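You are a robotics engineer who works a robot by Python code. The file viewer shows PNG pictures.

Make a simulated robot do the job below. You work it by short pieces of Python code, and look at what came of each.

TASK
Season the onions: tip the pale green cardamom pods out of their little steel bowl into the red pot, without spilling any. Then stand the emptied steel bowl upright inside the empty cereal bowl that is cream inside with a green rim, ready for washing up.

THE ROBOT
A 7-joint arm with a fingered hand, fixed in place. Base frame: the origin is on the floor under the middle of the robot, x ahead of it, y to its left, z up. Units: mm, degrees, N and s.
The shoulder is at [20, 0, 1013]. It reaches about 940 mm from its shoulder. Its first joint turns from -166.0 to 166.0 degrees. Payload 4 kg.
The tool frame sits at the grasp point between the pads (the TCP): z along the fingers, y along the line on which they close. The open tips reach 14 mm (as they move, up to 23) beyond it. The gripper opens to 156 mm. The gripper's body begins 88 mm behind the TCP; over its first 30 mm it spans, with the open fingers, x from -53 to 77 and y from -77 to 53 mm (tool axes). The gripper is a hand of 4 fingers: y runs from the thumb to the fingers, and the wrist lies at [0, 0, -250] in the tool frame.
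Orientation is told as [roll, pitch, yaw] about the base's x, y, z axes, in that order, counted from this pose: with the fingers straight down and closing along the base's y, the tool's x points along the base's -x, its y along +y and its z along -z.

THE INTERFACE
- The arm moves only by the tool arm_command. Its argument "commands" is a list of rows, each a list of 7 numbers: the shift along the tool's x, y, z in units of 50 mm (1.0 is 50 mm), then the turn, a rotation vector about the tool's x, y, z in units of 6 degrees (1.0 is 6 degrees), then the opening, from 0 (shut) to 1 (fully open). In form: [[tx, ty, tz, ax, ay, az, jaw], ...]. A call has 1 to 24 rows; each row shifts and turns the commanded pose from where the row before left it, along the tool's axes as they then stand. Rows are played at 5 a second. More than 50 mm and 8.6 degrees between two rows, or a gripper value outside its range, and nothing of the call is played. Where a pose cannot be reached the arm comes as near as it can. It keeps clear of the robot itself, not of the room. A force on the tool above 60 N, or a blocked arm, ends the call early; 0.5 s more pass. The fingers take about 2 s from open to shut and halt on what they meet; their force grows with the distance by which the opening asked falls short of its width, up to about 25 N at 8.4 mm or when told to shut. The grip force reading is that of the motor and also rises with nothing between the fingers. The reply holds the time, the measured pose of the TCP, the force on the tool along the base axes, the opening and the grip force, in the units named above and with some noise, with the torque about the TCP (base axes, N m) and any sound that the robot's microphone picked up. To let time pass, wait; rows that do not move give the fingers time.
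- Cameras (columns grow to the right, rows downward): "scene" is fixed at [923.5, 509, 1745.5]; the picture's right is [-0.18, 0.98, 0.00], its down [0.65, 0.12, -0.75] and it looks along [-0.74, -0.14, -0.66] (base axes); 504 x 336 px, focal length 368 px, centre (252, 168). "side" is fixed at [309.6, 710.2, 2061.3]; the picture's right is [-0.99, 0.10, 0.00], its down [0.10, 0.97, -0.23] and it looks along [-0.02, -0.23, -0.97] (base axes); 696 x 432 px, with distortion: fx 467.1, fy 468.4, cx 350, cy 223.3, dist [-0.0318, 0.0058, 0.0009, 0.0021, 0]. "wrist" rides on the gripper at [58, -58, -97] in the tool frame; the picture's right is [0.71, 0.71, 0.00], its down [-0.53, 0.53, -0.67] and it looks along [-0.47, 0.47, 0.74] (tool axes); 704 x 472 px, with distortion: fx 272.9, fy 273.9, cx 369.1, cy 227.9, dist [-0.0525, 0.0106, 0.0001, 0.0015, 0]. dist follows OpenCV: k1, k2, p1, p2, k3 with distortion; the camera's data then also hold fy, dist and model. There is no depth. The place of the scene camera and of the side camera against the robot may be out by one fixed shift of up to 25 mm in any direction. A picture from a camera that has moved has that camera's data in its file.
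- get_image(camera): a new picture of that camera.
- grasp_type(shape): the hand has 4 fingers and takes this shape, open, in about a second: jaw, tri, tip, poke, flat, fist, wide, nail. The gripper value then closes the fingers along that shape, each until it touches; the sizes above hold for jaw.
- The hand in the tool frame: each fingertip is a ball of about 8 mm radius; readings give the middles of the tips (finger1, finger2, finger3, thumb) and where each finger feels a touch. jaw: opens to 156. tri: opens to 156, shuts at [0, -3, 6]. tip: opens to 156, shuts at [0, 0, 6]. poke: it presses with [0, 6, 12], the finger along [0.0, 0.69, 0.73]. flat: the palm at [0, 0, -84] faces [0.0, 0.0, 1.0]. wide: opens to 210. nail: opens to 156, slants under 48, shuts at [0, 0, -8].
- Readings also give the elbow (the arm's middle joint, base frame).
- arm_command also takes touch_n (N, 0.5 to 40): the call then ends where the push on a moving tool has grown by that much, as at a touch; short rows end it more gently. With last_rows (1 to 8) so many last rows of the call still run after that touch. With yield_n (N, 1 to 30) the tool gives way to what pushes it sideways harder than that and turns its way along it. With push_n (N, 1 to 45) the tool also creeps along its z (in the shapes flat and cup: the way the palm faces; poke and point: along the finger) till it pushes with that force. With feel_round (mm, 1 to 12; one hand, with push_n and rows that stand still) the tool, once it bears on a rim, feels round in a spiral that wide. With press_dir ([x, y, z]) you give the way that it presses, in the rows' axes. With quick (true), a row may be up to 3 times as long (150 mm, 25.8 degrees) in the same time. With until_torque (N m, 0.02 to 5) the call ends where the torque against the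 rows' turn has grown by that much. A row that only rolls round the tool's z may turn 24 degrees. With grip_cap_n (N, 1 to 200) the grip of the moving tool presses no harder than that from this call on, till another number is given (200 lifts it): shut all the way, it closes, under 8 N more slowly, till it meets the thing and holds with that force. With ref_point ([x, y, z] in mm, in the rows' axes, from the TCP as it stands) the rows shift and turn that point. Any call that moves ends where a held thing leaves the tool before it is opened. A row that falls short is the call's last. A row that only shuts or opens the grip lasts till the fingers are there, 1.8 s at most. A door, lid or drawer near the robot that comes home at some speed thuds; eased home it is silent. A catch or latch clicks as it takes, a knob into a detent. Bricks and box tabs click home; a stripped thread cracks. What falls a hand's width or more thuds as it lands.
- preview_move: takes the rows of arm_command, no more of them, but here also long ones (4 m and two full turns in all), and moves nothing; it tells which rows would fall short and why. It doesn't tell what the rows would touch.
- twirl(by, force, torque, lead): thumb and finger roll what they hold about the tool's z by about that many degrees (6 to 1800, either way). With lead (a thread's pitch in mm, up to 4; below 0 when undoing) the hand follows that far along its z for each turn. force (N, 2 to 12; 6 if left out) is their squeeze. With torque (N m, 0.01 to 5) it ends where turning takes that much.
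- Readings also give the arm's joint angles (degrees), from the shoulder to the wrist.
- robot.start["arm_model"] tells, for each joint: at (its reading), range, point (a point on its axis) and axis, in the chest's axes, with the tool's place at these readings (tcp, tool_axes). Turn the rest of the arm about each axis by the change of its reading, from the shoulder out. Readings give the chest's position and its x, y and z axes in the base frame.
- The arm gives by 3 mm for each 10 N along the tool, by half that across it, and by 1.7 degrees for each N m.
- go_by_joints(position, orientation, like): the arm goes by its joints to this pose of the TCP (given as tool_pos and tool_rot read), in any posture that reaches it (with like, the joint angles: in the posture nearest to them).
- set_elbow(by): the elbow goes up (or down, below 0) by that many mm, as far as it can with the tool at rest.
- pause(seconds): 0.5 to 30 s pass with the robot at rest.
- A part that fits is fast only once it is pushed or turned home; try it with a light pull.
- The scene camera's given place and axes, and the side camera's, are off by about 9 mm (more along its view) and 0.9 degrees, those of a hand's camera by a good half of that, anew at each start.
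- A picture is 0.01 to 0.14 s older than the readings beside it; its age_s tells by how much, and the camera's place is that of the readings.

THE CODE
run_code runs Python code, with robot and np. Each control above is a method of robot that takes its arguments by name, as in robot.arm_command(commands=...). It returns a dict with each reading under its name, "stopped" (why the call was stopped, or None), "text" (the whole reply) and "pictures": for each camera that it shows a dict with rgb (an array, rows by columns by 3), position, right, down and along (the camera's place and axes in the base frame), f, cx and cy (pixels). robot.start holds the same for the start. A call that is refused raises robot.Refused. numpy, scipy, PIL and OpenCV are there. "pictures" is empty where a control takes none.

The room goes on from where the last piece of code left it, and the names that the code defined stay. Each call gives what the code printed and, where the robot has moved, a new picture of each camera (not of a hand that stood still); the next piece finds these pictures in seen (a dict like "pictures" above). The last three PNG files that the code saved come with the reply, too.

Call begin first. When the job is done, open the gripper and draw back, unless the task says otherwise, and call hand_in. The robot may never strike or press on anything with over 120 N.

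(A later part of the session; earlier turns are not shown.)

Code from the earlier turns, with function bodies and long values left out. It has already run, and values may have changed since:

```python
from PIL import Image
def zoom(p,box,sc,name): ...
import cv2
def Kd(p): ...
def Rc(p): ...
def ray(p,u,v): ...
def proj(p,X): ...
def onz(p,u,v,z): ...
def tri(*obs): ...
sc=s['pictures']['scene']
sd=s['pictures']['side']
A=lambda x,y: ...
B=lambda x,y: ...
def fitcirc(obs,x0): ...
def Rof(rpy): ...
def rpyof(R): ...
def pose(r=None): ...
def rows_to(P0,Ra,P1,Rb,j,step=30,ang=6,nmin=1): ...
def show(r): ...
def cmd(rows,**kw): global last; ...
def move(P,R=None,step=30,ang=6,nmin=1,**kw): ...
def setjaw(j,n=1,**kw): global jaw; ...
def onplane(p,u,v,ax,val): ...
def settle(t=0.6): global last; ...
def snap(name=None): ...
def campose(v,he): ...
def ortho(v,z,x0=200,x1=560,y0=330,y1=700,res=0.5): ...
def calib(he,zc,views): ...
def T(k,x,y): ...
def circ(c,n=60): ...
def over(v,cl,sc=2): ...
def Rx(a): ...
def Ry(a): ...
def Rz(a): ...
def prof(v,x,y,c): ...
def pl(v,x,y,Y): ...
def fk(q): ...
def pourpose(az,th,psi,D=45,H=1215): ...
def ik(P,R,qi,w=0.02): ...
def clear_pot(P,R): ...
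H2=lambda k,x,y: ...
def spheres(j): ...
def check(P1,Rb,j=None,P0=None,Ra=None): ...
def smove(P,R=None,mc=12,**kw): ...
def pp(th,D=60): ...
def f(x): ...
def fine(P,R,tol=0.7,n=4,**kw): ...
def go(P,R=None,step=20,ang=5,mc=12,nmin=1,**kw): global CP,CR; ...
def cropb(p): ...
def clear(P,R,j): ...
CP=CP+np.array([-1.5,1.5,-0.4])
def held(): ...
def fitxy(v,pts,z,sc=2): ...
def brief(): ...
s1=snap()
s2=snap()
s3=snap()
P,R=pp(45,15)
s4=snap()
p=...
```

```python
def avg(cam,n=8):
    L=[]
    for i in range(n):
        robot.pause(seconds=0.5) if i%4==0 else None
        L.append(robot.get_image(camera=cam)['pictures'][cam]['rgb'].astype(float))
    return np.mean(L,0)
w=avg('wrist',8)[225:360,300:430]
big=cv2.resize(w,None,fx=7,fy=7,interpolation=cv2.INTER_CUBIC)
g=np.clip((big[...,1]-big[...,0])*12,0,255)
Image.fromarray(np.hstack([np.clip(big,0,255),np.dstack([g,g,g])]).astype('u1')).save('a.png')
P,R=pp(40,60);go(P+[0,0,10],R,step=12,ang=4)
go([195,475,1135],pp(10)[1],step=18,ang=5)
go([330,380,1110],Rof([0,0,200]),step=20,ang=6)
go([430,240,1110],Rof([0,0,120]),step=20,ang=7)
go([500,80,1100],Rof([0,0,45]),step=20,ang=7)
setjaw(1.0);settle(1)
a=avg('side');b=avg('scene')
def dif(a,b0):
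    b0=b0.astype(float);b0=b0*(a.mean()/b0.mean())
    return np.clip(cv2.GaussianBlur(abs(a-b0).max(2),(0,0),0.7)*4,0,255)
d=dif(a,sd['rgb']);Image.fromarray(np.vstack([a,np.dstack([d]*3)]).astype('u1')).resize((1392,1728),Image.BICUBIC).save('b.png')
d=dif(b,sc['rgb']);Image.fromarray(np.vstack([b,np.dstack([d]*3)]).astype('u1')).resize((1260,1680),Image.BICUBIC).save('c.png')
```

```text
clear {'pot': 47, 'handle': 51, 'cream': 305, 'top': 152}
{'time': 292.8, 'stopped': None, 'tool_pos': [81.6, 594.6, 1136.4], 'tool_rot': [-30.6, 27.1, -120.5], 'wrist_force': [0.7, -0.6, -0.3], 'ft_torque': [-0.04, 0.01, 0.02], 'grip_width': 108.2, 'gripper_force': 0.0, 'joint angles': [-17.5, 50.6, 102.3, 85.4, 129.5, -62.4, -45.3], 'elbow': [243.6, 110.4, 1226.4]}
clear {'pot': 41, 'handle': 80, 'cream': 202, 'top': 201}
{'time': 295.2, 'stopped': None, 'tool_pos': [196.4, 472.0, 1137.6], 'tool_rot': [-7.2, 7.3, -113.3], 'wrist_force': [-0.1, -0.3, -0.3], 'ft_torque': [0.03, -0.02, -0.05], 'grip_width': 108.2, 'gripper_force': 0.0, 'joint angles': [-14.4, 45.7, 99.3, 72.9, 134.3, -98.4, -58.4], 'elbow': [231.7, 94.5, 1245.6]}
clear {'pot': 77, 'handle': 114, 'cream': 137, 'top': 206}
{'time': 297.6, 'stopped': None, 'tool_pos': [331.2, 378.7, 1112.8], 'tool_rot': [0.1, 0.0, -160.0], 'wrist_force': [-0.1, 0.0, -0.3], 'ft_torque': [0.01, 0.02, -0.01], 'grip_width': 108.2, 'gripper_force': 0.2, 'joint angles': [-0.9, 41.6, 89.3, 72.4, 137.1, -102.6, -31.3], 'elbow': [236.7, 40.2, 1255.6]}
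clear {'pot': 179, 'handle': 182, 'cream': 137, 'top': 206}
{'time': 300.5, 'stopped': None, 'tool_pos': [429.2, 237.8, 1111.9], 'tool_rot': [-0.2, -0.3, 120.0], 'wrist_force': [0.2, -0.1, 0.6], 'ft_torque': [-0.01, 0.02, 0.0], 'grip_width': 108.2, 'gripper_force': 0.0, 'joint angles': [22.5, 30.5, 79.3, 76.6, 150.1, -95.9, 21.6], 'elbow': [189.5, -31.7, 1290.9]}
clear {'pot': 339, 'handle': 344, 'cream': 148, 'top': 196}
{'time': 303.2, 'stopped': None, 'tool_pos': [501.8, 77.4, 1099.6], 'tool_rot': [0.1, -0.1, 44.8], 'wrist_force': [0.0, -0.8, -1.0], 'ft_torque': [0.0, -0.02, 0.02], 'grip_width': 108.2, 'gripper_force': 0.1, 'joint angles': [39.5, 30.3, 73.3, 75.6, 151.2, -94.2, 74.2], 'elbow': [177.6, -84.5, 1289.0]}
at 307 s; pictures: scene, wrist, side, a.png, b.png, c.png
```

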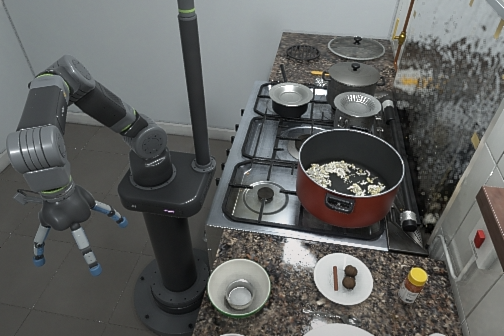

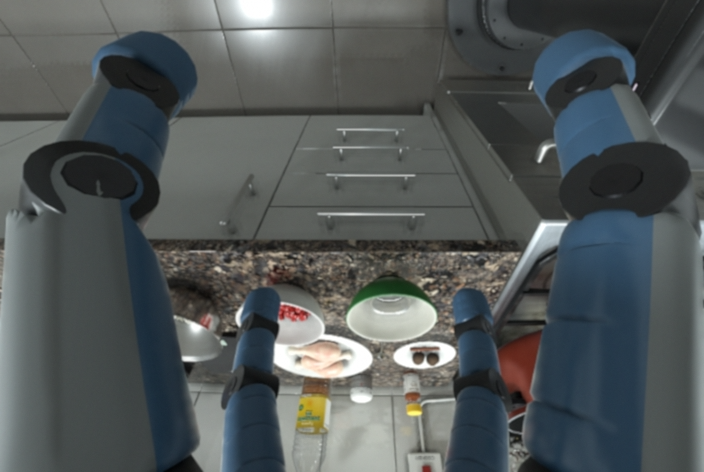

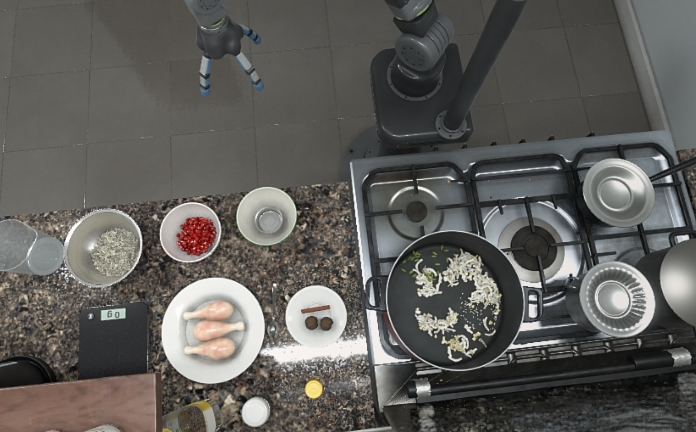

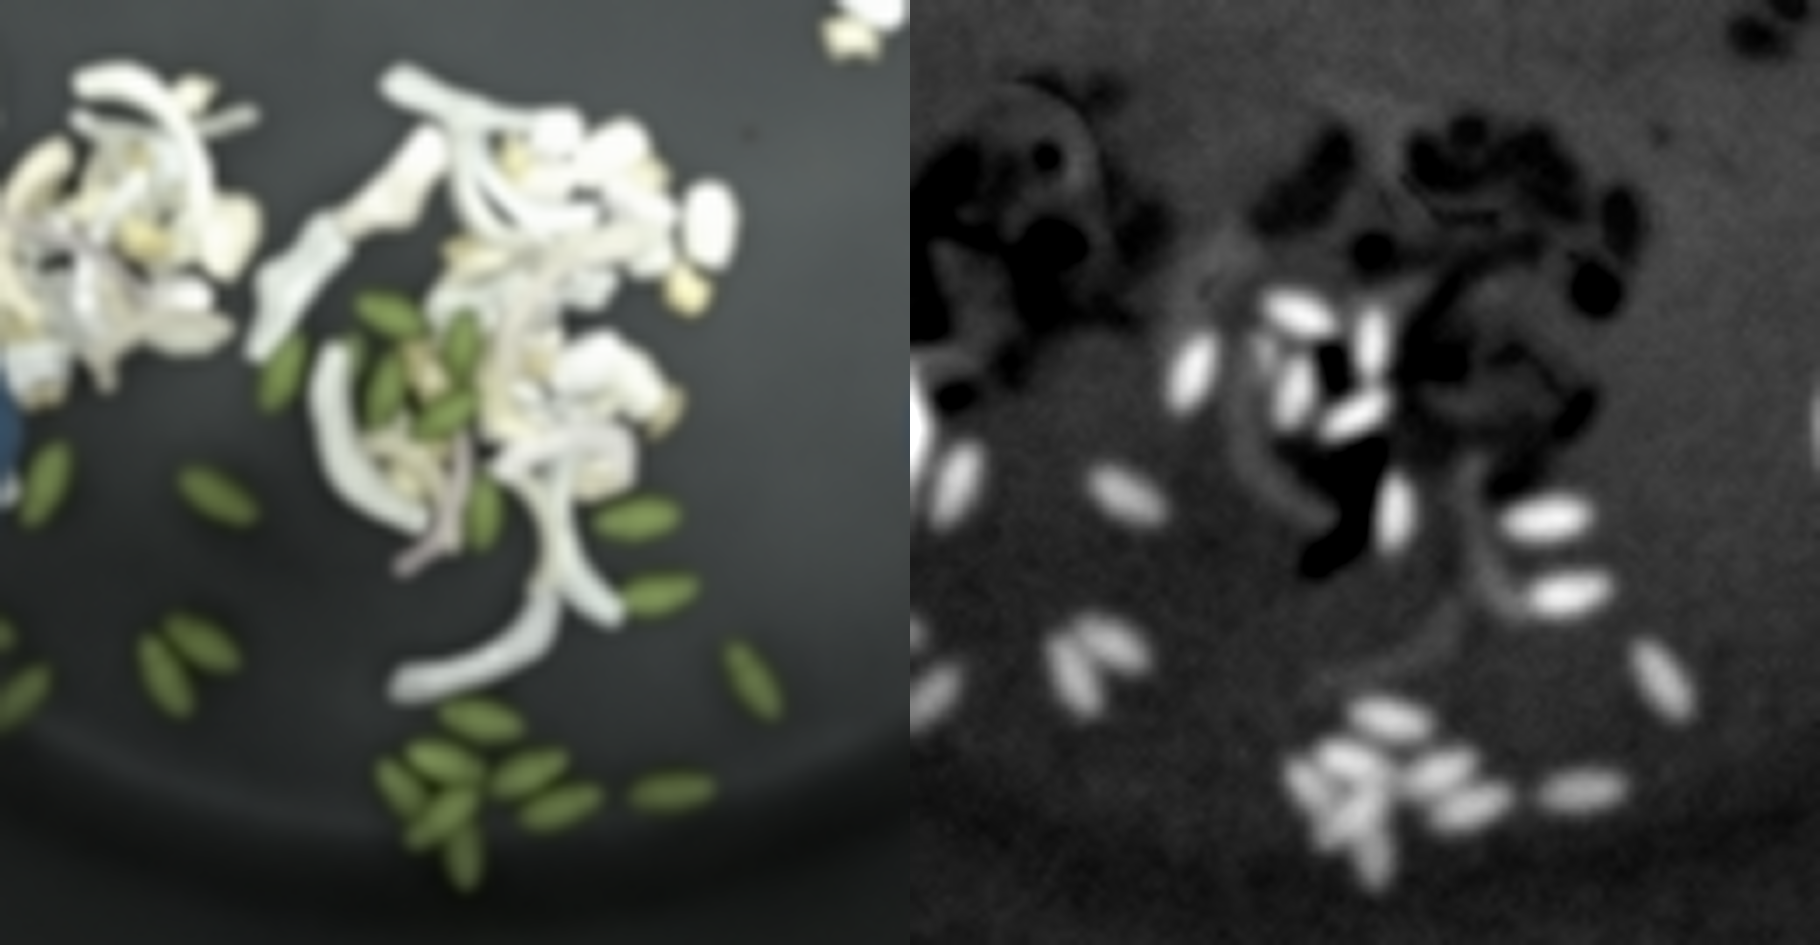

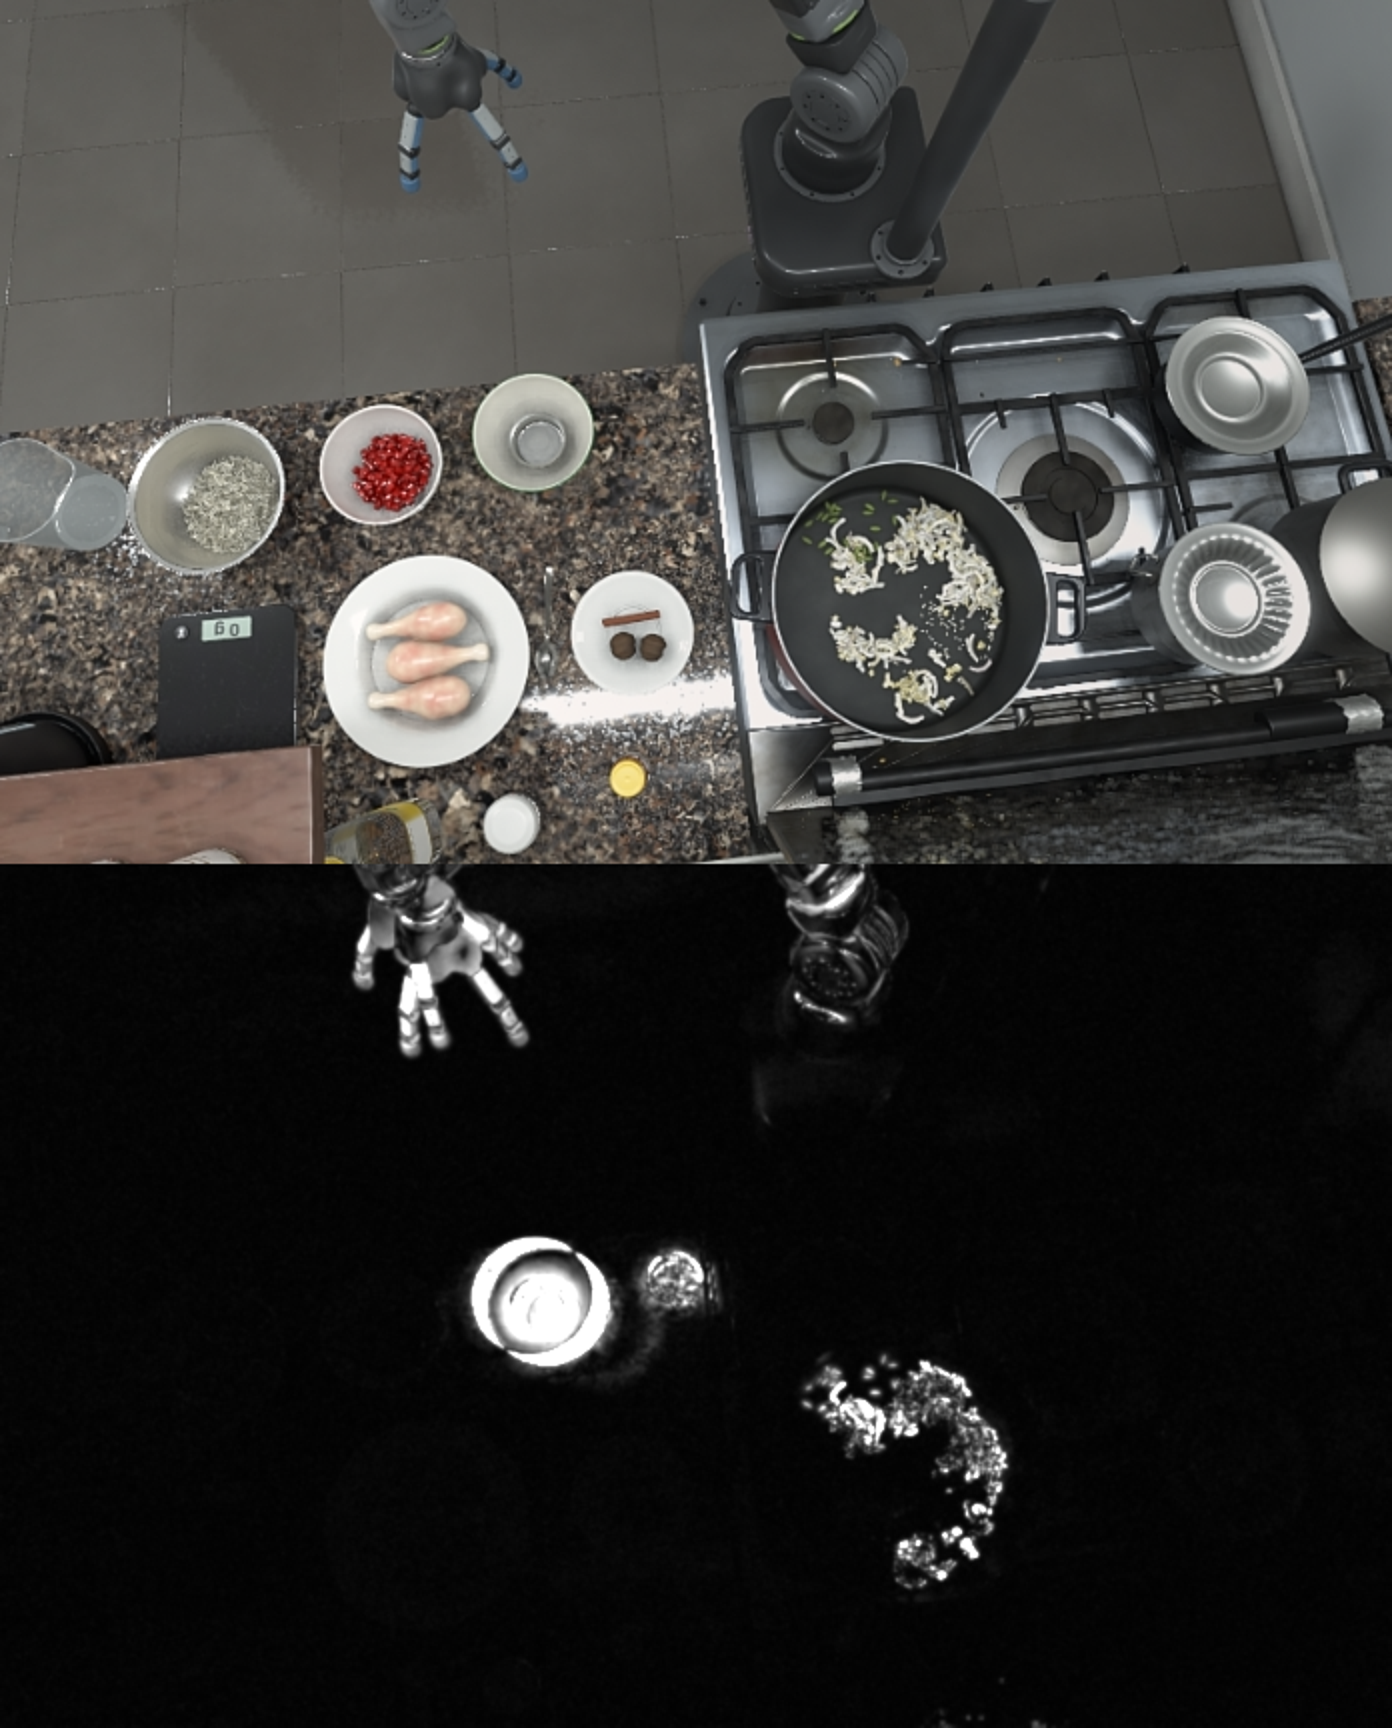

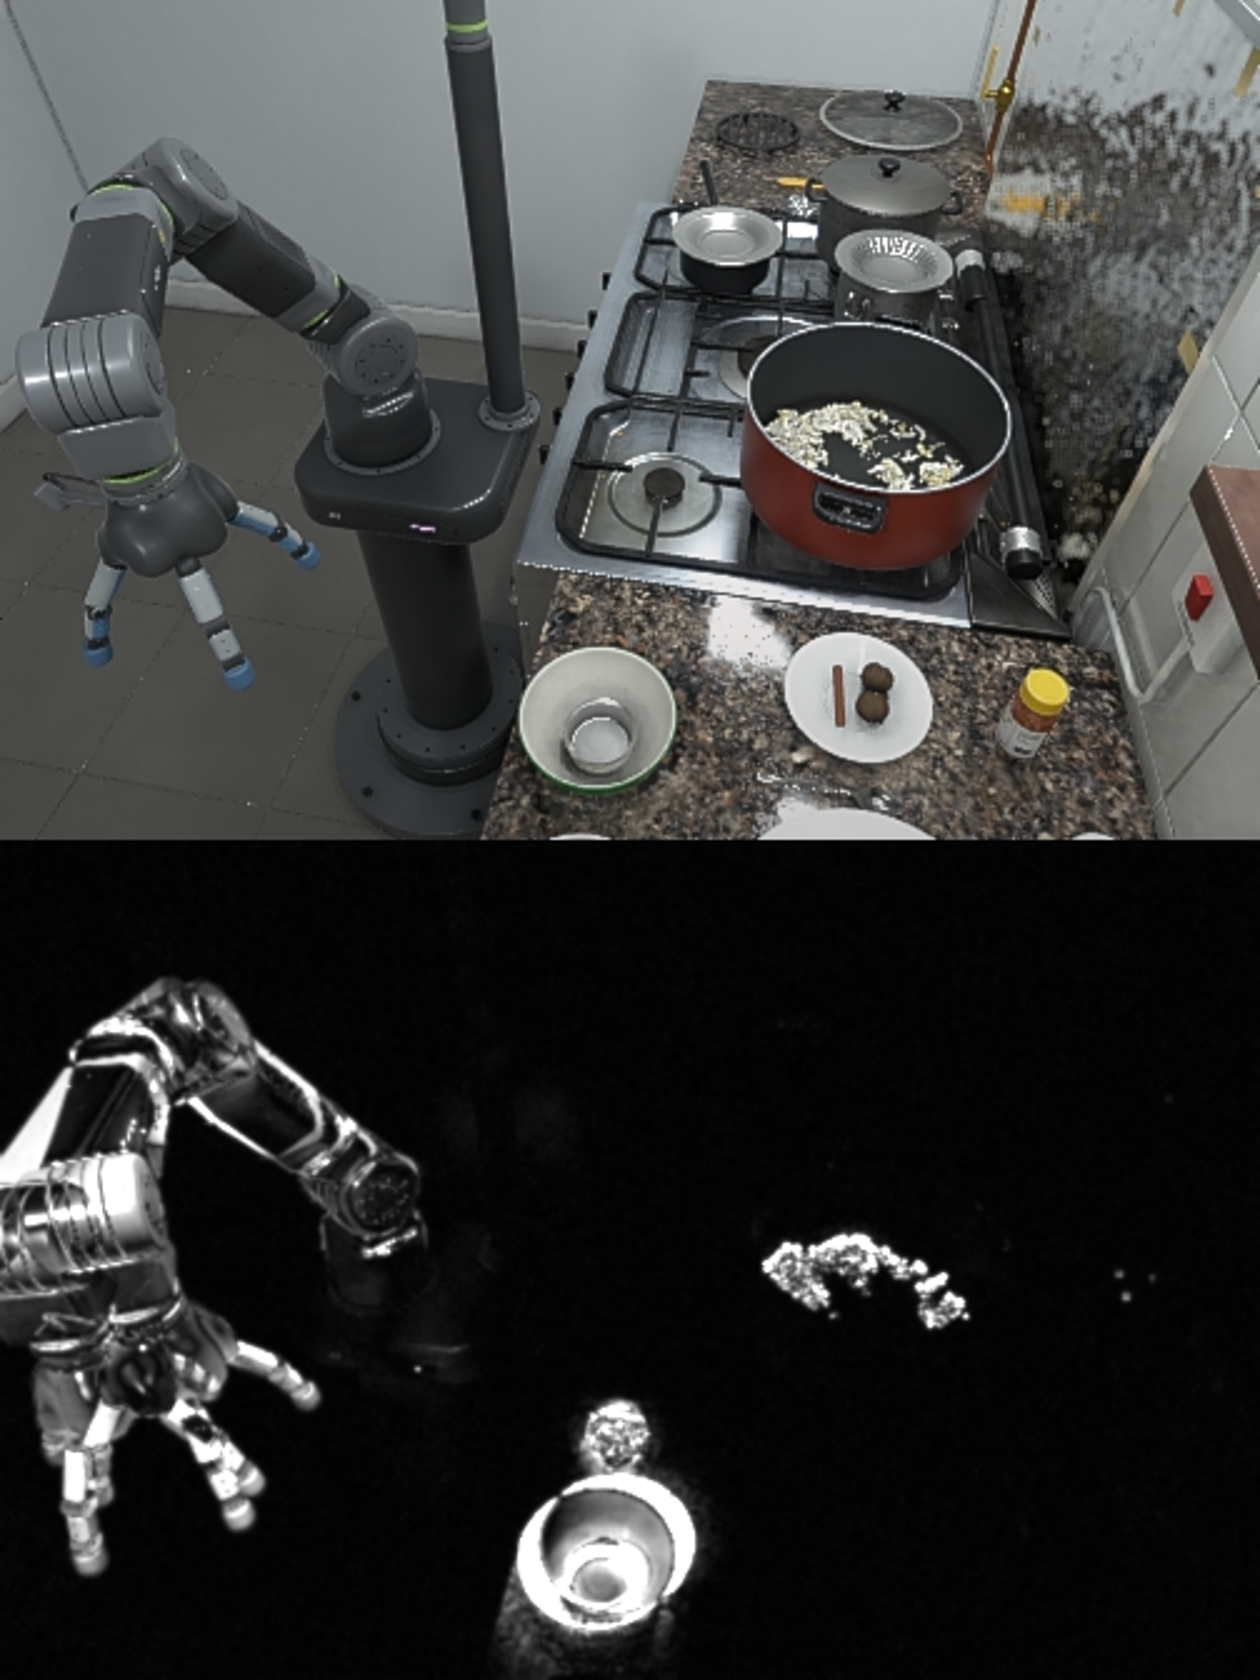

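Request:
hand_in()

```text
Handed in.
```

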